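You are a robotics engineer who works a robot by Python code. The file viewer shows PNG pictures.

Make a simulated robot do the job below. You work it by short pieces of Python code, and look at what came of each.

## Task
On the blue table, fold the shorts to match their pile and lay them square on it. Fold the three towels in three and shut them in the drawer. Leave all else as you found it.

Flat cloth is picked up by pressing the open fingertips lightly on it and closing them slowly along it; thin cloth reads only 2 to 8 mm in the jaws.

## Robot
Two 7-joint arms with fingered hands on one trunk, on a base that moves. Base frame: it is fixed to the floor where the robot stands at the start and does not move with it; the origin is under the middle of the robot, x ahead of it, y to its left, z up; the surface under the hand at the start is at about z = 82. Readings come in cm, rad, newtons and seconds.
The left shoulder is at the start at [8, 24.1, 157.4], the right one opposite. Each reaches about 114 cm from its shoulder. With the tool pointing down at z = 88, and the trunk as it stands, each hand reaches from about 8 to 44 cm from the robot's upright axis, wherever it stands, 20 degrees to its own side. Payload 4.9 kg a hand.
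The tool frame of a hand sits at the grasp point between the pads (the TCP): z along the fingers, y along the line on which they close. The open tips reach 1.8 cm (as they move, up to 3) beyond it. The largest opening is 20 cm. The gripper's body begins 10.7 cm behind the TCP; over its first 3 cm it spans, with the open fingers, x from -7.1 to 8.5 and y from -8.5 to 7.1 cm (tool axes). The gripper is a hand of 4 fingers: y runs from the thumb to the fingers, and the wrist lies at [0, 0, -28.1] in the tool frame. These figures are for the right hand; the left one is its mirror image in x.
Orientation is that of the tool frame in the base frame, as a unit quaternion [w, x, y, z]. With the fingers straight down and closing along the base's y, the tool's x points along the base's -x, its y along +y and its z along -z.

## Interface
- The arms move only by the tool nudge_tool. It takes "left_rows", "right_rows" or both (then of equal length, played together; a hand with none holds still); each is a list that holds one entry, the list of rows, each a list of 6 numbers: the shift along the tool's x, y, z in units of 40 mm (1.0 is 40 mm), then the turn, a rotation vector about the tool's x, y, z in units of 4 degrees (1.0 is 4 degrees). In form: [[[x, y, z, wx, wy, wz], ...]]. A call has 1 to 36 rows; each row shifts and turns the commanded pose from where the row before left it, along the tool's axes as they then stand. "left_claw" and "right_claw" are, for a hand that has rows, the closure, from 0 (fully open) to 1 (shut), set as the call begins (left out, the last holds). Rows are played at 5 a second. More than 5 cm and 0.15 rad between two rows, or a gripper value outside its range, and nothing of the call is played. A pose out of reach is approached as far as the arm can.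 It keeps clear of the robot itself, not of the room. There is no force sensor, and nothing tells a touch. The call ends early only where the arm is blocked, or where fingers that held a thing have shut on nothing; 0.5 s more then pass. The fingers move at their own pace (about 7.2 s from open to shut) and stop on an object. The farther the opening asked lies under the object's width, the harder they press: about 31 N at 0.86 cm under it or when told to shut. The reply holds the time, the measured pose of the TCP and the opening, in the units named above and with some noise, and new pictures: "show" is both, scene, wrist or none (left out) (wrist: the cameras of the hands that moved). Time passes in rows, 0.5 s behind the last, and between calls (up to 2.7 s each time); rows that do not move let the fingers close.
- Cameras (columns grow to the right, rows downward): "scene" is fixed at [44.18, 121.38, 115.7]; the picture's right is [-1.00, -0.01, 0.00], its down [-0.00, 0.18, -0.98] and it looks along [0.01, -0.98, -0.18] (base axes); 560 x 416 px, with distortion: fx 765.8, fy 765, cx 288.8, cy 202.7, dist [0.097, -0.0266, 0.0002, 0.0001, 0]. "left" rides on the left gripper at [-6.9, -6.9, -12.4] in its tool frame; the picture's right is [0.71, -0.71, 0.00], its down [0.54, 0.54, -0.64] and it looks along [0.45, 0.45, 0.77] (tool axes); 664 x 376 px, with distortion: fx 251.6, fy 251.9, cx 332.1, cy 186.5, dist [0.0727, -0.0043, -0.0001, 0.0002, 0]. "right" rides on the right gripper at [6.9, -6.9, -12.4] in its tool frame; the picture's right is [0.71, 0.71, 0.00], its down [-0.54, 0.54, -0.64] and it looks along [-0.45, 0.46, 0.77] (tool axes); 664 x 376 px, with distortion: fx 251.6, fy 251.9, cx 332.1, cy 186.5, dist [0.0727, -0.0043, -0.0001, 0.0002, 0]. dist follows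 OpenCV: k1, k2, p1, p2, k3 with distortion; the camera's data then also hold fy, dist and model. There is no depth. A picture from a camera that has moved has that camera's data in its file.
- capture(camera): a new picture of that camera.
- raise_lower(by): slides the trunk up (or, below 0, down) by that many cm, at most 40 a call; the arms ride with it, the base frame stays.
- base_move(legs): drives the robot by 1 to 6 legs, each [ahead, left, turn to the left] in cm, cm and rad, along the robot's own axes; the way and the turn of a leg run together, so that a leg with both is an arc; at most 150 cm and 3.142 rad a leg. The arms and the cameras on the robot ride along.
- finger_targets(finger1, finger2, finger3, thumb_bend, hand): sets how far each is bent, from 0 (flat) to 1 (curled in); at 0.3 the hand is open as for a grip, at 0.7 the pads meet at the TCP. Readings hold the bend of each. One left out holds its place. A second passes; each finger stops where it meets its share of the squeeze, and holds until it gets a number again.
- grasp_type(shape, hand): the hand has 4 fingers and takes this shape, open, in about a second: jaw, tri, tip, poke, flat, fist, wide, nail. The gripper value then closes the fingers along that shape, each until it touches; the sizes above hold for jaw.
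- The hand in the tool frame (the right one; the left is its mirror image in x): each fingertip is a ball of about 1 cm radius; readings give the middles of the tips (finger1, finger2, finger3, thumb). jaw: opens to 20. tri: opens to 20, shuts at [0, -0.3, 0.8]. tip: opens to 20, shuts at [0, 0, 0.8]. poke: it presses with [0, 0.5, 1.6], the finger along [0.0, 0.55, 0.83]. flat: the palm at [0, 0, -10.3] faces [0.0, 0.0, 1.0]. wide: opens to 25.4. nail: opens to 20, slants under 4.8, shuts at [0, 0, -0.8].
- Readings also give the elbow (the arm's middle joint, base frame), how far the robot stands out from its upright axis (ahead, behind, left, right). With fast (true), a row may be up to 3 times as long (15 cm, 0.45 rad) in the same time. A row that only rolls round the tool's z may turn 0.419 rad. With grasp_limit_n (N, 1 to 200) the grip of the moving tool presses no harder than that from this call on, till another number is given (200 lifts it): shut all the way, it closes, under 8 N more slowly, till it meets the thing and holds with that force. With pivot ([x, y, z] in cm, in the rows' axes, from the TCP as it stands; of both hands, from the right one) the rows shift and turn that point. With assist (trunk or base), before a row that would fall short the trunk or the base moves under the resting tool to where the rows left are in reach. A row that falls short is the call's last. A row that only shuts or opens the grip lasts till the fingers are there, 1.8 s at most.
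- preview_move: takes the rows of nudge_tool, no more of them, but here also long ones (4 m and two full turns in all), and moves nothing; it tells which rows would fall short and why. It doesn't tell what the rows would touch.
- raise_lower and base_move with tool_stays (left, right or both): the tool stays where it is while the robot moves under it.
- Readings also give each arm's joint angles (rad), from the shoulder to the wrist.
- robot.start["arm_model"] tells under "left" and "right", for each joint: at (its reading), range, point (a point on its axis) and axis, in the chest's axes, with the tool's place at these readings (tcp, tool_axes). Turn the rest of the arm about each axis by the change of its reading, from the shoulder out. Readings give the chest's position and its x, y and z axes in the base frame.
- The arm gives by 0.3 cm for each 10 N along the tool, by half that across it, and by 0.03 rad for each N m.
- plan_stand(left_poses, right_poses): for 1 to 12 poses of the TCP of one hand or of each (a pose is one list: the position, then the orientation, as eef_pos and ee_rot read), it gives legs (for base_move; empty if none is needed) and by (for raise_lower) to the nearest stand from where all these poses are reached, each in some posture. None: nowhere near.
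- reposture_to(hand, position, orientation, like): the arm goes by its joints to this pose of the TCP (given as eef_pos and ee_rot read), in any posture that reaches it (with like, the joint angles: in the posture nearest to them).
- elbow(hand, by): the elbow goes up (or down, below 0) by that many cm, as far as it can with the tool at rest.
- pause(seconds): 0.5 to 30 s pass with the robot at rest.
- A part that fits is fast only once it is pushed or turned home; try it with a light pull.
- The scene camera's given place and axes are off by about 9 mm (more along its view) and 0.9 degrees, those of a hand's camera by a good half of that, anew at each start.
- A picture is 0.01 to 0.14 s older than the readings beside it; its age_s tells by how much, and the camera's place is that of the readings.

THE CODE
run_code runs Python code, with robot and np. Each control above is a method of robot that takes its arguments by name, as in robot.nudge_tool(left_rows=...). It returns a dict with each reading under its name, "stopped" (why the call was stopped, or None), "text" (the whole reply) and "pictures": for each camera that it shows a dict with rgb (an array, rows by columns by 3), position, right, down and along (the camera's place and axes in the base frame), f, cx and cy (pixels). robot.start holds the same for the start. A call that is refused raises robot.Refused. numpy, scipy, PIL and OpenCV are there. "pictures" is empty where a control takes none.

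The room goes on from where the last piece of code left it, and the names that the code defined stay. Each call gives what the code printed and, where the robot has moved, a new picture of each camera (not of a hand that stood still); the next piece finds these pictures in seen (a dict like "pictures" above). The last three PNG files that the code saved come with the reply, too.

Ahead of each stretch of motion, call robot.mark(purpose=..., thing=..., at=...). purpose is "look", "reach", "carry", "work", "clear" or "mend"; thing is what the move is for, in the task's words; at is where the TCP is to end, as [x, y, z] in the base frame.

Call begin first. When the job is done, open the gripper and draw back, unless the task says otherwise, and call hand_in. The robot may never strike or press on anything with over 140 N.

Request:
begin()

```text
The code runs in /workdir/runs/start0.
clock: 0.0
left_eef_pos: [49.7, -1.77, 99.04]
left_ee_rot: [-0.001, 0.0, 1.0, 0.001]
left_gripper_width: 19.99
left_shape: jaw
left_bend: [0.3, 0.3, 0.3, 0.3]
left_fingertips: [[-11.06, 0.02, 0.87], [0.04, 11.02, 0.78], [11.01, -0.02, 0.8], [0.0, -10.97, 0.74]]
left_joint angles: [-1.646, 0.937, 1.822, 1.883, -0.894, -1.562, 1.248]
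left_elbow: [9.4, -11.5, 130.1]
right_eef_pos: [37.45, -45.26, 95.14]
right_ee_rot: [0.0, 0.0, 1.0, 0.0]
right_gripper_width: 19.99
right_shape: jaw
right_bend: [0.3, 0.3, 0.3, 0.3]
right_fingertips: [[10.84, -0.02, 0.83], [-0.03, 10.88, 0.79], [-10.88, 0.05, 0.79], [0.08, -10.96, 0.8]]
right_joint angles: [-0.951, -0.663, 1.044, 2.117, 0.565, -1.714, -1.463]
right_elbow: [-4.1, -47.2, 120.9]
trunk travel left (down, up): [-59.2, 24.8]
robot x, y, heading: [-0.08, 0.05, 0.003]
stands out: [62.0, 30.0, 33.0, 57.0]
chest position: [0.29, -0.44, 157.43]
chest axes: [[1.0, 0.0001, -0.0018], [-0.0001, 1.0, 0.0028], [0.0018, -0.0028, 1.0]]
at 0 s; pictures: scene, right, left
```

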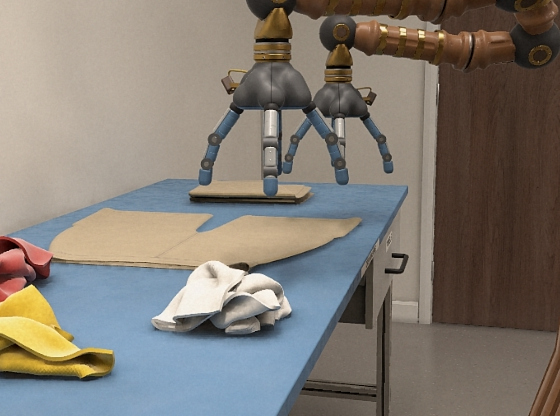

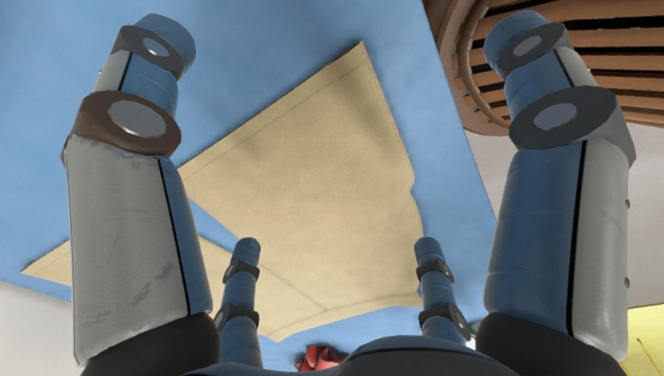

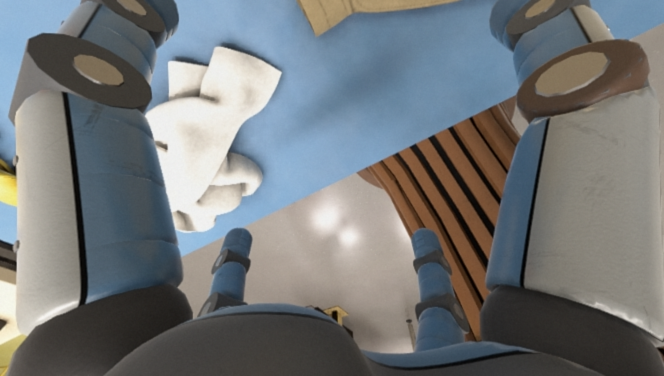

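```python
import numpy as np, cv2, json
from PIL import Image
s=robot.start
for k,v in s.items():
    if k not in('pictures','text'): print(k, v)
for k,p in s['pictures'].items():
    print(k,{a:(b if a!='rgb' else b.shape) for a,b in p.items()})
Image.fromarray(s['pictures']['scene']['rgb']).resize((1680,1248),Image.LANCZOS).save('scene0.png')
print([m for m in dir(robot) if not m.startswith('_')])
```

```text
stopped None
clock 0.0
left_eef_pos [49.7, -1.77, 99.04]
left_ee_rot [-0.001, 0.0, 1.0, 0.001]
left_gripper_width 19.99
left_shape jaw
left_bend [0.3, 0.3, 0.3, 0.3]
left_fingertips [[-11.06, 0.02, 0.87], [0.04, 11.02, 0.78], [11.01, -0.02, 0.8], [0.0, -10.97, 0.74]]
left_joint angles [-1.646, 0.937, 1.822, 1.883, -0.894, -1.562, 1.248]
left_elbow [9.4, -11.5, 130.1]
right_eef_pos [37.45, -45.26, 95.14]
right_ee_rot [0.0, 0.0, 1.0, 0.0]
right_gripper_width 19.99
right_shape jaw
right_bend [0.3, 0.3, 0.3, 0.3]
right_fingertips [[10.84, -0.02, 0.83], [-0.03, 10.88, 0.79], [-10.88, 0.05, 0.79], [0.08, -10.96, 0.8]]
right_joint angles [-0.951, -0.663, 1.044, 2.117, 0.565, -1.714, -1.463]
right_elbow [-4.1, -47.2, 120.9]
trunk travel left (down, up) [-59.2, 24.8]
robot x, y, heading [-0.08, 0.05, 0.003]
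stands out [62.0, 30.0, 33.0, 57.0]
chest position [0.29, -0.44, 157.43]
chest axes [[1.0, 0.0001, -0.0018], [-0.0001, 1.0, 0.0028], [0.0018, -0.0028, 1.0]]
arm_model {'left': {'at': [-1.6455, 0.93672, 1.82143, 1.88391, -0.89396, -1.56294, 1.24704], 'range': [[-1.8675, 1.8675], [-1.15192, 2.16421], [-2.56563, 2.56563], [0.03491, 2.56563], [-2.86234, 2.86234], [-2.00713, 2.00713], [-3.00197, 3.00197]], 'point': [[7.7, 24.56, 10.99], [7.72, 24.53, -0.04], [6.92, 13.73, -7.96], [9.12, -11.17, -27.26], [22.66, -10.04, -29.93], [49.27, -1.11, -30.12], [49.29, -1.14, -37.12]], 'axis': [[-0.0018, 0.0028, 1.0], [-0.9972, 0.0746, -0.002], [0.0591, 0.805, 0.5903], [0.2031, -0.5887, 0.7824], [-0.948, -0.3181, 0.0068], [0.3181, -0.948, 0.0047], [-0.0026, 0.0041, 1.0]], 'slides': [False, False, False, False, False, False, False], 'tcp': [49.34, -1.23, -58.19], 'tool_axes': [[-1.0, 0.0, -0.0026], [0.0, 1.0, -0.0041], [0.0026, -0.0041, -1.0]]}, 'right': {'at': [-0.95173, -0.66305, 1.04283, 2.11691, 0.56496, -1.71461, -1.46206], 'range': [[-1.8675, 1.8675], [-1.15192, 2.16421], [-2.56563, 2.56563], [0.03491, 2.56563], [-2.86234, 2.86234], [-2.00713, 2.00713], [-3.00197, 3.00197]], 'point': [[7.7, -23.63, 11.12], [7.72, -23.66, 0.09], [2.94, -30.41, -10.47], [-4.32, -46.91, -36.39], [9.42, -47.64, -37.91], [37.02, -44.6, -33.82], [37.04, -44.63, -40.82]], 'axis': [[0.0018, -0.0028, -1.0], [0.8144, -0.5803, 0.0031], [-0.3557, -0.5034, -0.7874], [0.0142, -0.8453, 0.5341], [0.9833, 0.1087, 0.1459], [0.1091, -0.994, 0.0052], [0.0031, -0.0049, -1.0]], 'slides': [False, False, False, False, False, False, False], 'tcp': [37.1, -44.73, -61.89], 'tool_axes': [[-1.0, -0.0006, -0.0031], [-0.0005, 1.0, -0.0049], [0.0031, -0.0049, -1.0]]}}
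scene {'position': array([ 44.18, 121.38, 115.7 ]), 'right': array([-0.9999, -0.0131,  0.    ]), 'down': array([-0.0023,  0.1756, -0.9845]), 'along': array([ 0.0129, -0.9844, -0.1756]), 'f': 765.8, 'cx': 288.8, 'cy': 202.7, 'fy': 765.0, 'dist': array([ 0.097 , -0.0266,  0.0002,  0.0001,  0.    ]), 'model': 'radial', 'age_s': 0.022, 'rgb': (416, 560, 3)}
right {'position': array([ 30.62, -52.18, 107.53]), 'right': array([-0.7073,  0.7069,  0.0012]), 'down': array([0.5416, 0.5407, 0.6436]), 'along': array([ 0.4543,  0.4559, -0.7654]), 'f': 251.6, 'cx': 332.1, 'cy': 186.5, 'fy': 251.9, 'dist': array([ 0.0727, -0.0043, -0.0001,  0.0002,  0.    ]), 'model': 'radial', 'age_s': 0.03, 'rgb': (376, 664, 3)}
left {'position': array([ 56.53,  -8.64, 111.39]), 'right': array([-0.7073, -0.7069, -0.0011]), 'down': array([-0.541 ,  0.5403,  0.6444]), 'along': array([-0.4551,  0.4563, -0.7647]), 'f': 251.6, 'cx': 332.1, 'cy': 186.5, 'fy': 251.9, 'dist': array([ 0.0727, -0.0043, -0.0001,  0.0002,  0.    ]), 'model': 'radial', 'age_s': 0.039, 'rgb': (376, 664, 3)}
['Refused', 'start']
at 0 s; pictures: scene0.png
```

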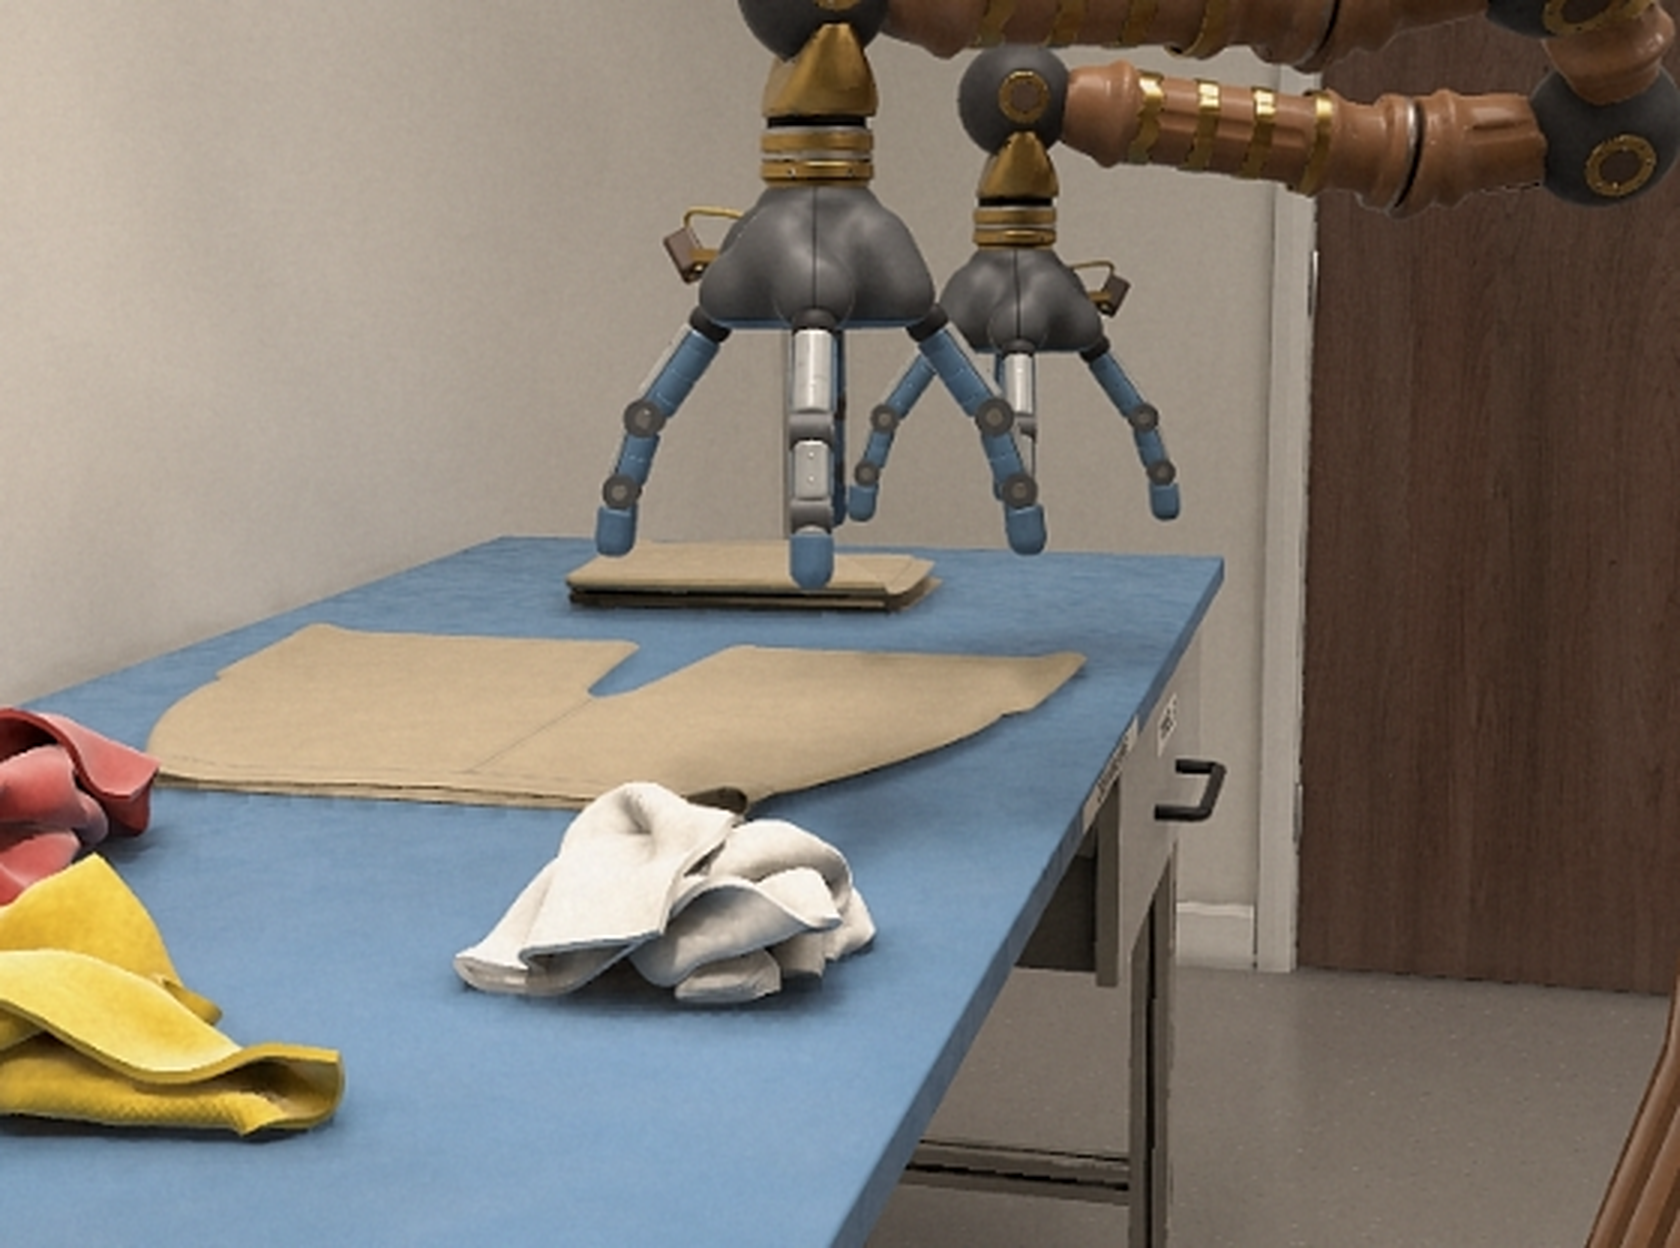

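```python
from scipy.spatial.transform import Rotation as Rot
def Kd(p):
    return np.array([[p['f'],0,p['cx']],[0,p.get('fy',p['f']),p['cy']],[0,0,1.]]), np.array(p.get('dist',np.zeros(5)),float)
def camR(p): return np.array([p['right'],p['down'],p['along']],float)
def ray(p,uv):
    K,d=Kd(p); uv=np.array(uv,float).reshape(-1,1,2)
    n=cv2.undistortPointsIter(uv,K,d,None,None,(cv2.TERM_CRITERIA_COUNT|cv2.TERM_CRITERIA_EPS,50,1e-9)).reshape(-1,2)
    v=np.c_[n,np.ones(len(n))]@camR(p)
    return v/np.linalg.norm(v,axis=1,keepdims=True)
def onz(p,uv,z=82.):
    r=ray(p,uv); o=np.array(p['position'],float)
    t=(z-o[2])/r[:,2]
    return o+r*t[:,None]
def proj(p,X):
    X=np.array(X,float).reshape(-1,3); c=(X-np.array(p['position']))@camR(p).T
    K,d=Kd(p); z=c[:,2]; zz=np.where(z>1e-3,z,1e-3)
    x=c[:,0]/zz;y=c[:,1]/zz;r2=x*x+y*y
    f=1+d[0]*r2+d[1]*r2*r2+d[4]*r2**3
    xd=x*f+2*d[2]*x*y+d[3]*(r2+2*x*x); yd=y*f+d[2]*(r2+2*y*y)+2*d[3]*x*y
    uv=np.c_[K[0,0]*xd+K[0,2],K[1,1]*yd+K[1,2]]
    uv[(z<=1e-3)|(r2>6)]=-1e4
    return uv
def ortho(p,xr=(15,115),yr=(-130,80),z=82.,s=6,grid=10,rgb=None):
    # picture: up = +x, left = +y
    W=int((yr[1]-yr[0])*s);H=int((xr[1]-xr[0])*s)
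    yy=yr[1]-(np.arange(W)+.5)/s; xx=xr[1]-(np.arange(H)+.5)/s
    Y,X=np.meshgrid(yy,xx)
    uv=proj(p,np.c_[X.ravel(),Y.ravel(),np.full(X.size,z)]).astype(np.float32)
    im=cv2.remap(p['rgb'] if rgb is None else rgb,uv[:,0].reshape(H,W),uv[:,1].reshape(H,W),cv2.INTER_CUBIC)
    im=np.ascontiguousarray(im)
    if grid:
        ov=im.copy()
        for x in range(int(np.ceil(xr[0]/grid))*grid,int(xr[1])+1,grid):
            v=int((xr[1]-x)*s); cv2.line(ov,(0,v),(W,v),(255,255,255),1); cv2.putText(im,str(x),(2,v-2),0,0.45,(255,255,0),1);cv2.putText(ov,str(x),(2,v-2),0,0.45,(255,255,0),1)
        for y in range(int(np.ceil(yr[0]/grid))*grid,int(yr[1])+1,grid):
            u=int((yr[1]-y)*s); cv2.line(ov,(u,0),(u,H),(255,255,255),1); cv2.putText(im,str(y),(u+2,12),0,0.45,(255,255,0),1);cv2.putText(ov,str(y),(u+2,12),0,0.45,(255,255,0),1)
        im=cv2.addWeighted(im,.7,ov,.3,0)
    return im
def save(im,n): Image.fromarray(im).save(n)
def tri(obs):
    A=np.zeros((3,3));b=np.zeros(3)
    for p,uv in obs:
        r=ray(p,uv)[0];M=np.eye(3)-np.outer(r,r);A+=M;b+=M@np.array(p['position'])
    X=np.linalg.solve(A,b)
    return X,[np.round(proj(p,X)[0]-np.array(uv),1) for p,uv in obs]
P0=s['pictures']
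save(ortho(P0['scene'],yr=(-150,80)),'o_s.png');save(ortho(P0['right'],yr=(-150,80)),'o_r.png');save(ortho(P0['left'],yr=(-150,80)),'o_l.png')
```

```text
at 0 s; pictures: o_s.png, o_r.png, o_l.png
```

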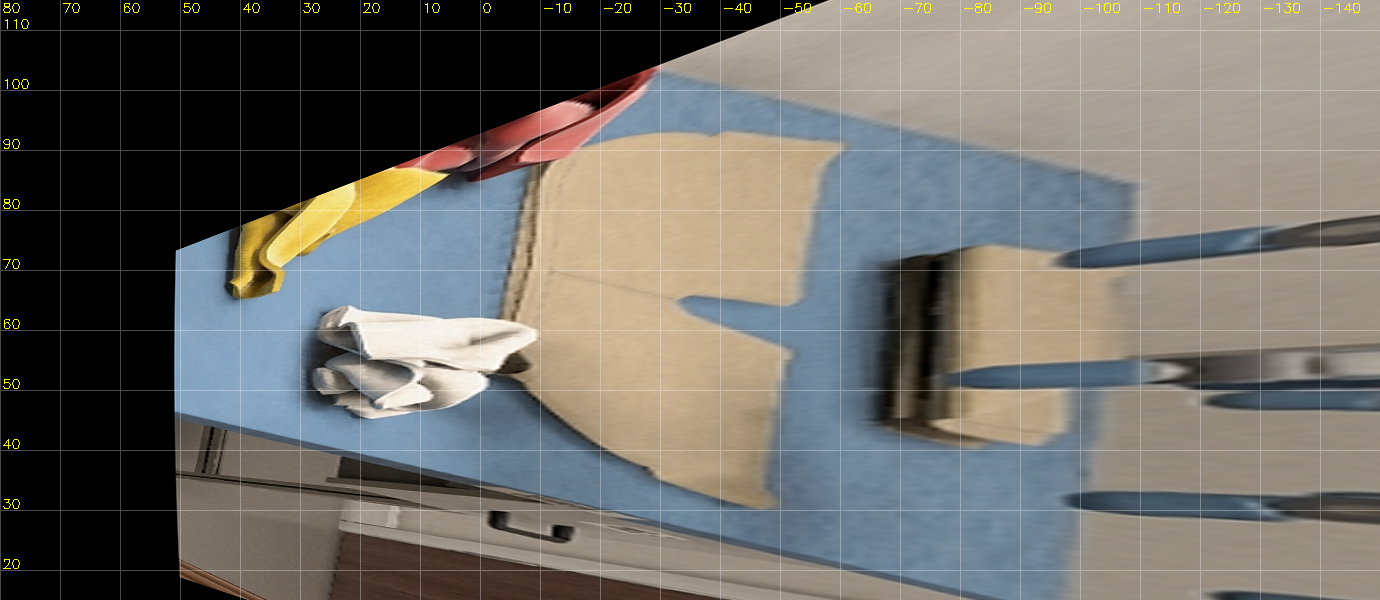

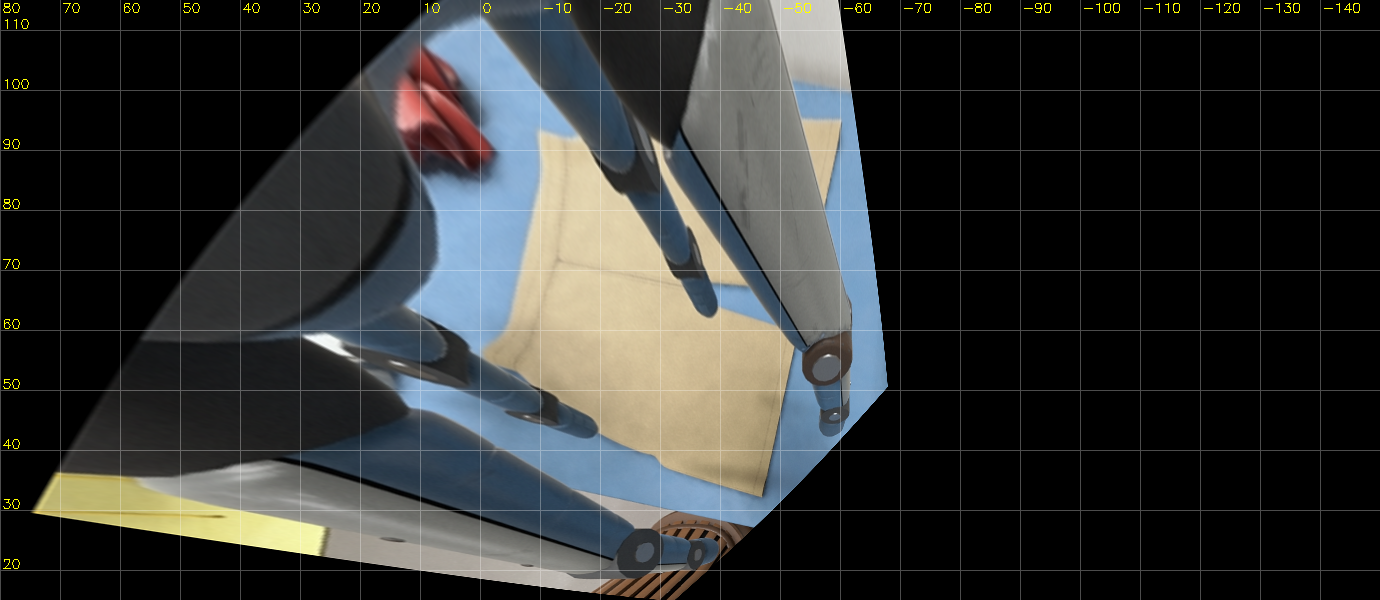

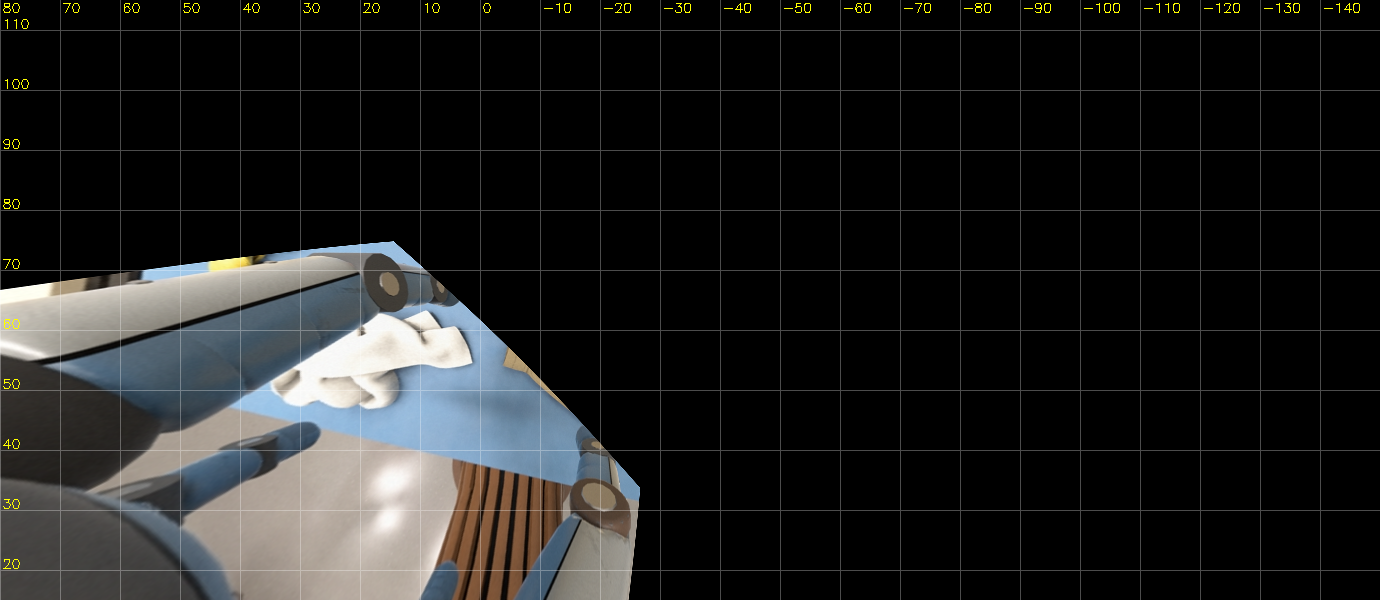

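```python
def q2R(q): return Rot.from_quat([q[1],q[2],q[3],q[0]]).as_matrix()
def R2q(R):
    q=Rot.from_matrix(R).as_quat(); return [float(q[3]),float(q[0]),float(q[1]),float(q[2])]
Rdown=np.array([[-1,0,0],[0,1,0],[0,0,-1.]])
def Rz(d): return Rot.from_euler('z',d,degrees=True).as_matrix()
def Rax(ax,d): ax=np.array(ax,float); return Rot.from_rotvec(ax/np.linalg.norm(ax)*np.radians(d)).as_matrix()
AM=s['arm_model']
def fk(h,q):
    m=AM[h]; R=np.eye(3); t=np.zeros(3); pts=[]
    for i in range(7):
        a=np.array(m['axis'][i]);a/=np.linalg.norm(a);p=np.array(m['point'][i])
        pts.append(R@p+t)
        Ri=Rot.from_rotvec(a*(q[i]-m['at'][i])).as_matrix()
        t=R@(p-Ri@p)+t; R=R@Ri
    return R@np.array(m['tcp'])+t, R@np.array(m['tool_axes']).T, np.array(pts)
print(fk('left',s['left_joint angles']))
print(fk('right',np.zeros(7)))
for x in (50,60,70,80,85,90,95):
    r=robot.plan_stand(left_poses=[[x,20,84,0,0,1,0]],right_poses=[[x,-20,84,0,0,1,0]])
    print(x,{k:v for k,v in r.items() if k in('legs','by')}, r['text'][:300] if x==50 else '')
r=robot.preview_move(right_rows=[[[-1,0,0,0,0,0]]*14]);print(r['text'])
```

```text
(array([ 49.32308704,  -1.27597041, -58.22696858]), array([[-1.00000035e+00, -8.85497059e-05,  2.46085730e-03],
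       [-8.82122988e-05,  9.99999601e-01, -4.19510011e-03],
       [-2.46048820e-03, -4.19531653e-03, -9.99999958e-01]]), array([[ 7.70000000e+00,  2.45600000e+01,  1.09900000e+01],
       [ 7.72000044e+00,  2.45299999e+01, -3.99999990e-02],
       [ 6.91443910e+00,  1.37281979e+01, -7.95697826e+00],
       [ 9.10111852e+00, -1.11768805e+01, -2.72519388e+01],
       [ 2.26393880e+01, -1.00598927e+01, -2.99361514e+01],
       [ 4.92569936e+01, -1.15329896e+00, -3.01569707e+01],
       [ 4.92760185e+01, -1.18396623e+00, -3.71569705e+01]]))
(array([   7.93702816,  -23.98295613, -113.96841182]), array([[ 1.44405475e-04,  1.00001036e+00,  1.86826074e-03],
       [ 1.00000073e+00, -2.23768131e-04, -2.91037153e-03],
       [-2.91301233e-03,  1.87046108e-03, -1.00001083e+00]]), array([[ 7.70000000e+00, -2.36300000e+01,  1.11200000e+01],
       [ 7.72065866e+00, -2.36604899e+01,  9.00025574e-02],
       [ 7.74275212e+00, -2.36896287e+01, -1.33235414e+01],
       [ 1.19476919e+01, -2.37807340e+01, -4.46143417e+01],
       [ 7.83334107e+00, -2.38189336e+01, -5.78318134e+01],
       [ 7.88255935e+00, -2.39110366e+01, -8.58981419e+01],
       [ 7.89441714e+00, -2.39269492e+01, -9.28982066e+01]]))
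50 {'legs': [], 'by': 0.0} legs: []
by: 0.0
60 {'legs': [], 'by': 0.0} 
70 {'legs': [], 'by': -20.0} 
80 {'legs': [[15.0, 0.0, 0.0]], 'by': -10.0} 
85 {'legs': [[15.0, 0.0, 0.0]], 'by': -20.0} 
90 {'legs': [[15.0, 0.0, 0.0]], 'by': -30.0} 
95 {'legs': [[30.0, 0.0, 0.0]], 'by': -10.0} 
right hand would fall short: row 12, 13, 14 (row 12: the arm is stretched; short by 0.8 cm and 0.0 rad; no clear posture reaches the last pose from here; it does with the base 10.0 cm ahead and 0.0 to the left and the trunk moved by -30.0; with assist the robot looks for a place from which the rows are in reach)
right fingertips at the last pose, as now bent (base frame): [[82.5, -45.1, 94.5], [93.3, -34.2, 94.5], [104.3, -45.1, 94.5], [93.4, -56.1, 94.5]]
at 0 s; pictures: scene
```

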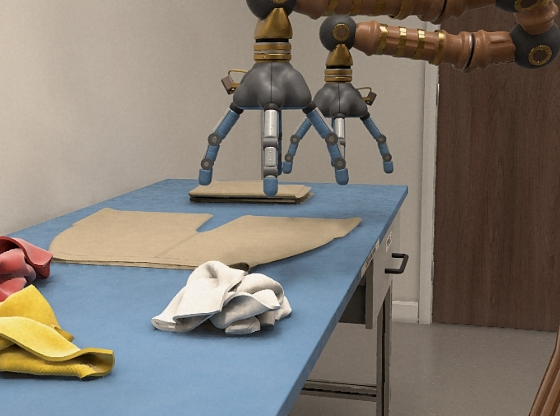

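```python
def big(p,n,k=2.5,box=None):
    im=Image.fromarray(p['rgb'] if isinstance(p,dict) else p)
    if box: im=im.crop(box)
    im.resize((int(im.width*k),int(im.height*k)),Image.LANCZOS).save(n)
def cap(c,n=1):
    ps=[robot.capture(camera=c)['pictures'][c] for i in range(n)]
    p=dict(ps[-1]); p['rgb']=np.mean([q['rgb'] for q in ps],0).round().astype(np.uint8); return p
r=robot.capture(camera='scene'); print(r['text'][-300:], r.keys())
S0=cap('scene',6)
big(S0,'a.png',6,(170,160,420,340))
big(P0['right'],'b.png');big(P0['left'],'c.png')
```

```text
taken dict_keys(['stopped', 'text', 'taken', 'pictures'])
at 0 s; pictures: a.png, b.png, c.png
```

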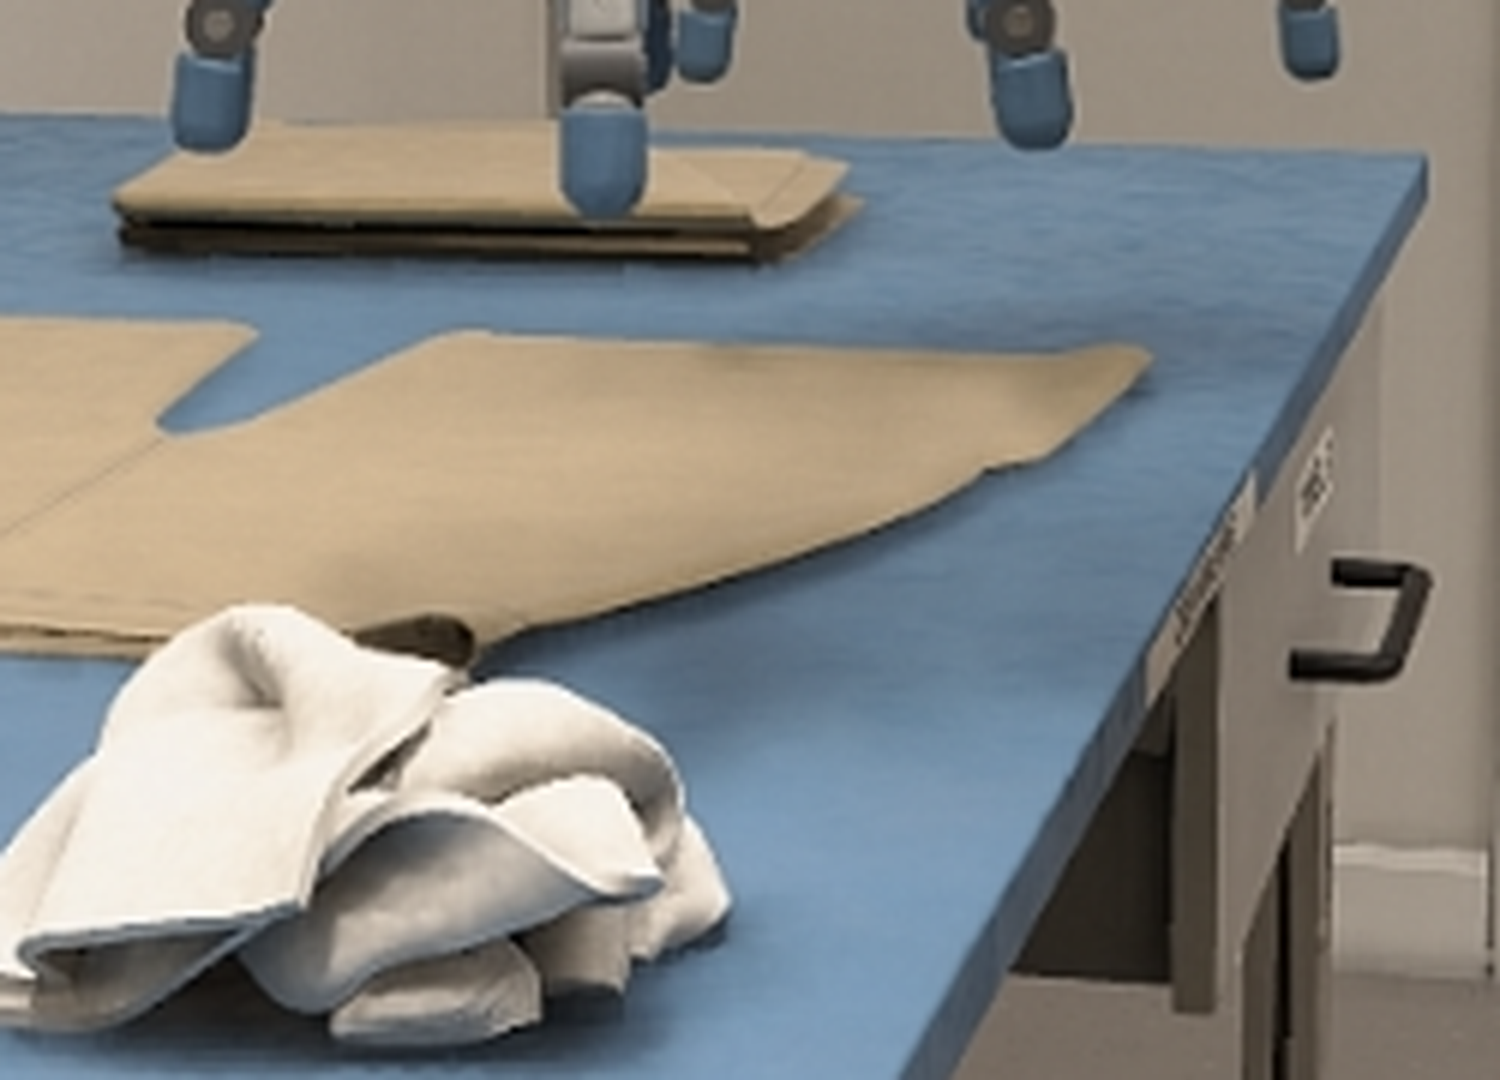

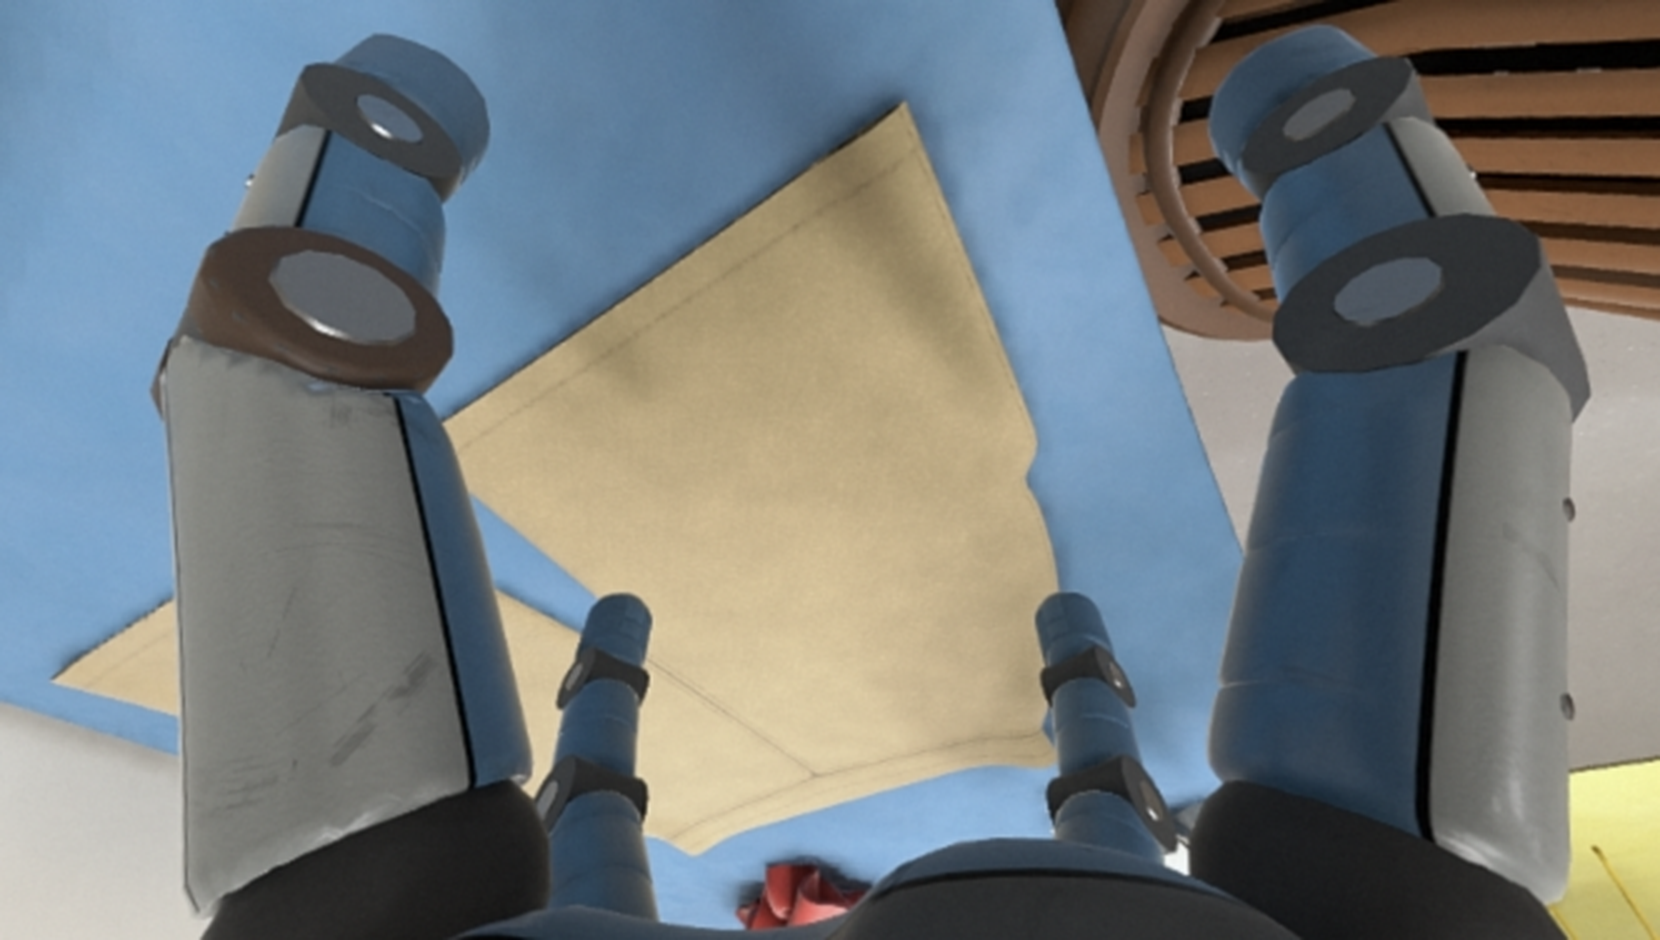

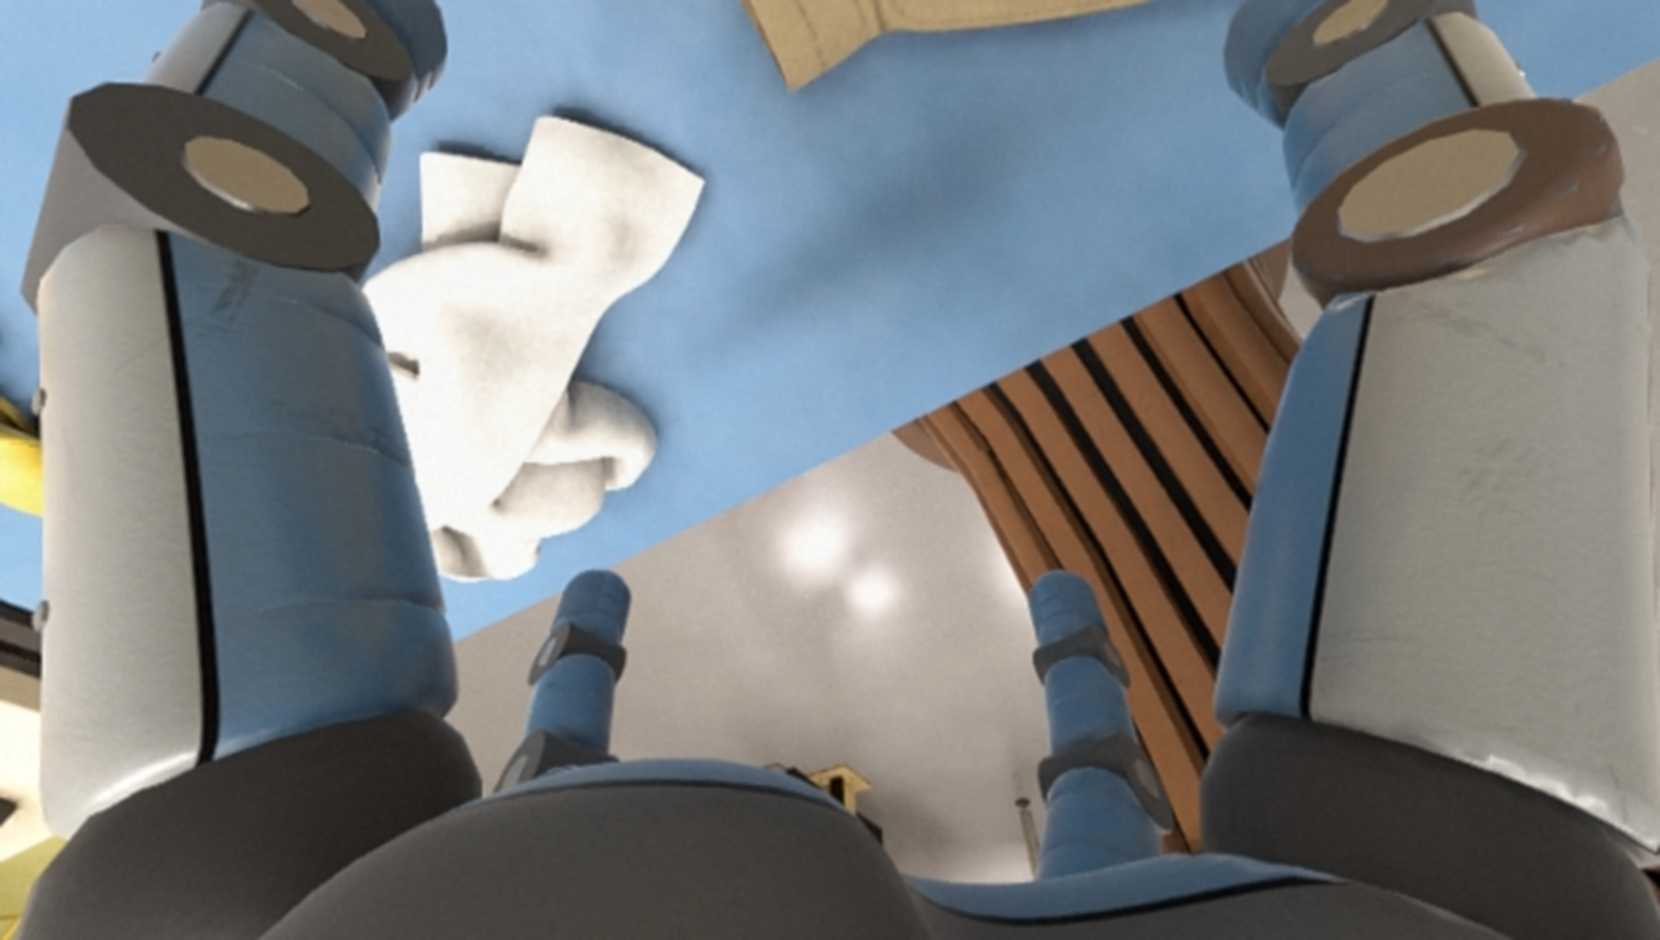

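```python
from scipy.spatial.transform import Slerp
LAST=dict(s); CMD={}; LOG=[]; PICS=[]
def meas(h,r=None):
    r=r or LAST; return np.array(r[h+'_eef_pos'],float), q2R(r[h+'_ee_rot'])
def sync(h=None):
    for k in ([h] if h else ['left','right']): CMD[k]=meas(k)
sync()
def upd(r):
    for k,v in r.items():
        if k not in('pictures','text'): LAST[k]=v
    LOG.append({k:v for k,v in r.items() if k!='pictures'})
    return r
def status(hs=('left','right')):
    for h in hs:
        p,R=meas(h); c=CMD[h]
        print(h,'pos',p.round(2),'T',toT(p).round(2),'err',(p-c[0]).round(2),'rot err deg %.1f'%np.degrees(Rot.from_matrix(c[1].T@R).magnitude()),'w',LAST[h+'_gripper_width'],'q',LAST[h+'_joint angles'],'elbow',LAST[h+'_elbow'])
    print('t',LAST['clock'],'stopped',LAST['stopped'],'base',LAST['robot x, y, heading'],'chest',LAST['chest position'])
TH=-12.1
def toT(p): return np.array(p,float)@Rz(TH)
def frT(p): return np.array(p,float)@Rz(TH).T
def poses2rows(start,poses):
    p,R=start; rows=[]
    for p2,R2 in poses:
        d=R.T@(np.array(p2)-p)/4.; w=np.degrees(Rot.from_matrix(R.T@R2).as_rotvec())/4.
        rows.append([float(x) for x in (*d,*w)]); p,R=np.array(p2,float),R2
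    return rows
def ease(n,k=0.35):
    # trapezoid speed profile, fractions 1..n
    t=(np.arange(n)+.5)/n; v=np.minimum(1,np.minimum(t,1-t)/max(k*.5,1e-6)+0.25); return np.cumsum(v)/v.sum()
def seg(a,b,n,e=True):
    f=ease(n) if e else (np.arange(n)+1)/n
    rv=Rot.from_matrix(a[1].T@b[1]).as_rotvec()
    return [(a[0]+(np.array(b[0])-a[0])*t, a[1]@Rot.from_rotvec(rv*t).as_matrix()) for t in f]
def nneed(a,b,v=4.0,w=7.0):
    return int(max(1,np.ceil(np.linalg.norm(np.array(b[0])-a[0])/v),np.ceil(np.degrees(Rot.from_matrix(a[1].T@b[1]).magnitude())/w)))
def play(L=None,R=None,lc=None,rc=None,preview=False,quiet=False,**kw):
    a={}; n=max(len(L or []),len(R or []))
    P={}
    for h,ps in (('left',L),('right',R)):
        if ps:
            ps=list(ps)+[ps[-1]]*(n-len(ps)); P[h]=ps
            rows=poses2rows(CMD[h],ps); A=np.array(rows)
            if not kw.get('fast') and not preview:
                assert np.linalg.norm(A[:,:3],axis=1).max()*4<=5.0 and np.radians(np.linalg.norm(A[:,3:],axis=1).max()*4)<=0.15,(h,np.linalg.norm(A[:,:3],axis=1).max()*4,np.linalg.norm(A[:,3:],axis=1).max()*4)
            a[h+'_rows']=rows
    if preview:
        if n>36:
            idx=np.unique(np.linspace(0,n-1,36).round().astype(int))
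            a={h+'_rows':poses2rows(CMD[h],[P[h][i] for i in idx]) for h in P}
        r=robot.preview_move(**{k:[v] for k,v in a.items()}); print(r['text']); return r
    nc=int(np.ceil(n/36)); cuts=np.linspace(0,n,nc+1).round().astype(int)
    for i in range(nc):
        b={k:[v[cuts[i]:cuts[i+1]]] for k,v in a.items()}
        if i==0:
            if lc is not None: b['left_claw']=float(lc)
            if rc is not None: b['right_claw']=float(rc)
        r=upd(robot.nudge_tool(**b,**kw))
        for h in P: CMD[h]=(np.array(P[h][cuts[i+1]-1][0],float),P[h][cuts[i+1]-1][1])
        if r['stopped']:
            print('STOPPED',r['stopped']); 
            if not quiet: status(tuple(P))
            for h in P: sync(h)
            return r
    if not quiet: status(tuple(P))
    return r
def go(L=None,R=None,v=4.0,w=7.0,n=None,**kw):
    if n is None: n=max([nneed(CMD[h],t,v,w) for h,t in (('left',L),('right',R)) if t is not None])+1
    return play(seg(CMD['left'],L,n) if L is not None else None, seg(CMD['right'],R,n) if R is not None else None,**kw)
def snap(*cs,n=2):
    out=[]
    for c in cs:
        p=cap(c,n); p['cam']=c
        if c!='scene': p['tool']=meas(c); p['tips']=np.array(LAST[c+'_fingertips'])
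        p['state']=dict(LAST); p['id']=len(PICS); PICS.append(p); out.append(p)
    return out if len(out)>1 else out[0]
for c in ('scene','left','right'): snap(c,n=3)
Rn=Rz(-90)@Rdown
L=(np.array([38,8,118.]),Rn);R_=(np.array([36,-32,118.]),Rn)
go(L,R_,preview=True)
robot.mark(purpose='look',thing='shorts and their pile',at=[36,-32,118])
go(L,R_)
a,b=snap('left','right')
```

```text
right hand would fall short: row 13, 14 (row 13: joint 4, 6 at its end (1 is at the shoulder); short by 1.9 cm and 0.105 rad; the last pose is in reach with the trunk moved by 5.0 cm; with assist the robot looks for a place from which the rows are in reach)
left fingertips at the last pose, as now bent (base frame): [[37.9, -2.9, 117.2], [48.9, 8.1, 117.3], [37.9, 19.1, 117.2], [26.9, 8.1, 117.2]]
right fingertips at the last pose, as now bent (base frame): [[35.9, -21.0, 117.3], [46.8, -31.9, 117.3], [35.9, -42.8, 117.3], [24.9, -31.9, 117.3]]
left pos [ 38.33   7.61 117.32] T [ 35.88  15.48 117.32] err [ 0.33 -0.39 -0.68] rot err deg 3.2 w 19.99 q [-1.703, 1.278, 1.815, 2.475, -1.197, -1.656, -0.733] elbow [6.3, -18.6, 143.5]
right pos [ 36.21 -33.34 115.65] T [ 42.39 -25.01 115.65] err [ 0.21 -1.34 -2.35] rot err deg 9.4 w 19.99 q [-1.431, -0.881, 1.325, 2.567, 0.979, -2.023, 0.646] elbow [7.3, -58.2, 128.2]
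t 3.8 stopped None base [-0.08, 0.05, 0.003] chest [0.26, -0.44, 157.35]
at 4 s; pictures: scene, right, left
```

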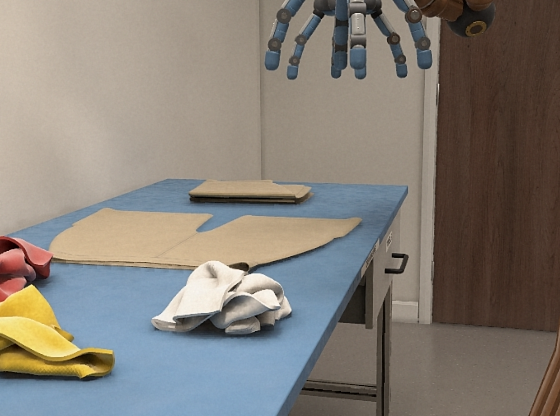

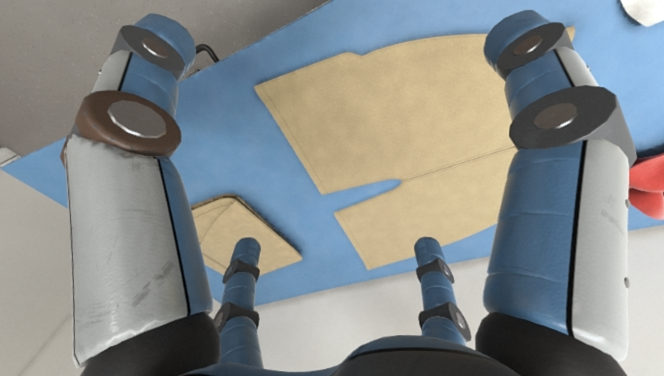

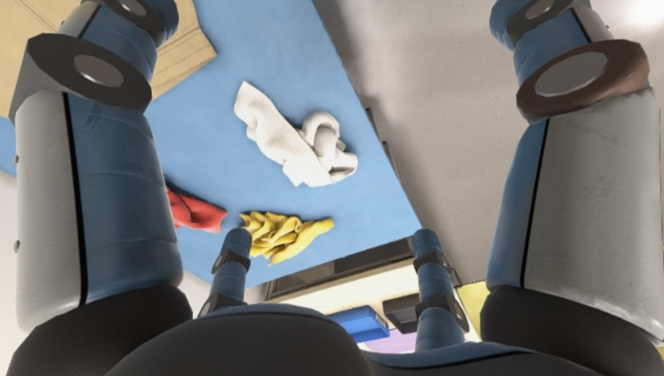

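```python
ZT=82.
def orthoT(p,ur=(25,120),vr=(-100,90),z=None,s=8,grid=10,marks=None):
    z=ZT if z is None else z
    W=int((vr[1]-vr[0])*s);H=int((ur[1]-ur[0])*s)
    V,U=np.meshgrid(vr[1]-(np.arange(W)+.5)/s, ur[1]-(np.arange(H)+.5)/s)
    uv=proj(p,frT(np.c_[U.ravel(),V.ravel(),np.full(U.size,z)])).astype(np.float32)
    im=np.ascontiguousarray(cv2.remap(p['rgb'],uv[:,0].reshape(H,W),uv[:,1].reshape(H,W),cv2.INTER_CUBIC))
    if grid:
        ov=im.copy()
        us=range(int(np.ceil(ur[0]/grid))*grid,int(ur[1])+1,grid); vs=range(int(np.ceil(vr[0]/grid))*grid,int(vr[1])+1,grid)
        for x in us: v=int((ur[1]-x)*s); cv2.line(ov,(0,v),(W,v),(255,255,255),1)
        for y in vs: u=int((vr[1]-y)*s); cv2.line(ov,(u,0),(u,H),(255,255,255),1)
        im=cv2.addWeighted(im,.7,ov,.3,0)
        for x in us: cv2.putText(im,str(x),(2,int((ur[1]-x)*s)-2),0,0.5,(0,255,0),1)
        for y in vs: cv2.putText(im,str(y),(int((vr[1]-y)*s)+2,14),0,0.5,(0,255,0),1)
    for m in (marks or []): cv2.circle(im,(int((vr[1]-m[1])*s),int((ur[1]-m[0])*s)),4,(255,0,255),1)
    return im
save(orthoT(a),'a.png');save(orthoT(b),'b.png'); big(b,'c.png',5,(160,20,500,300))
```

```text
at 4 s; pictures: a.png, b.png, c.png
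```

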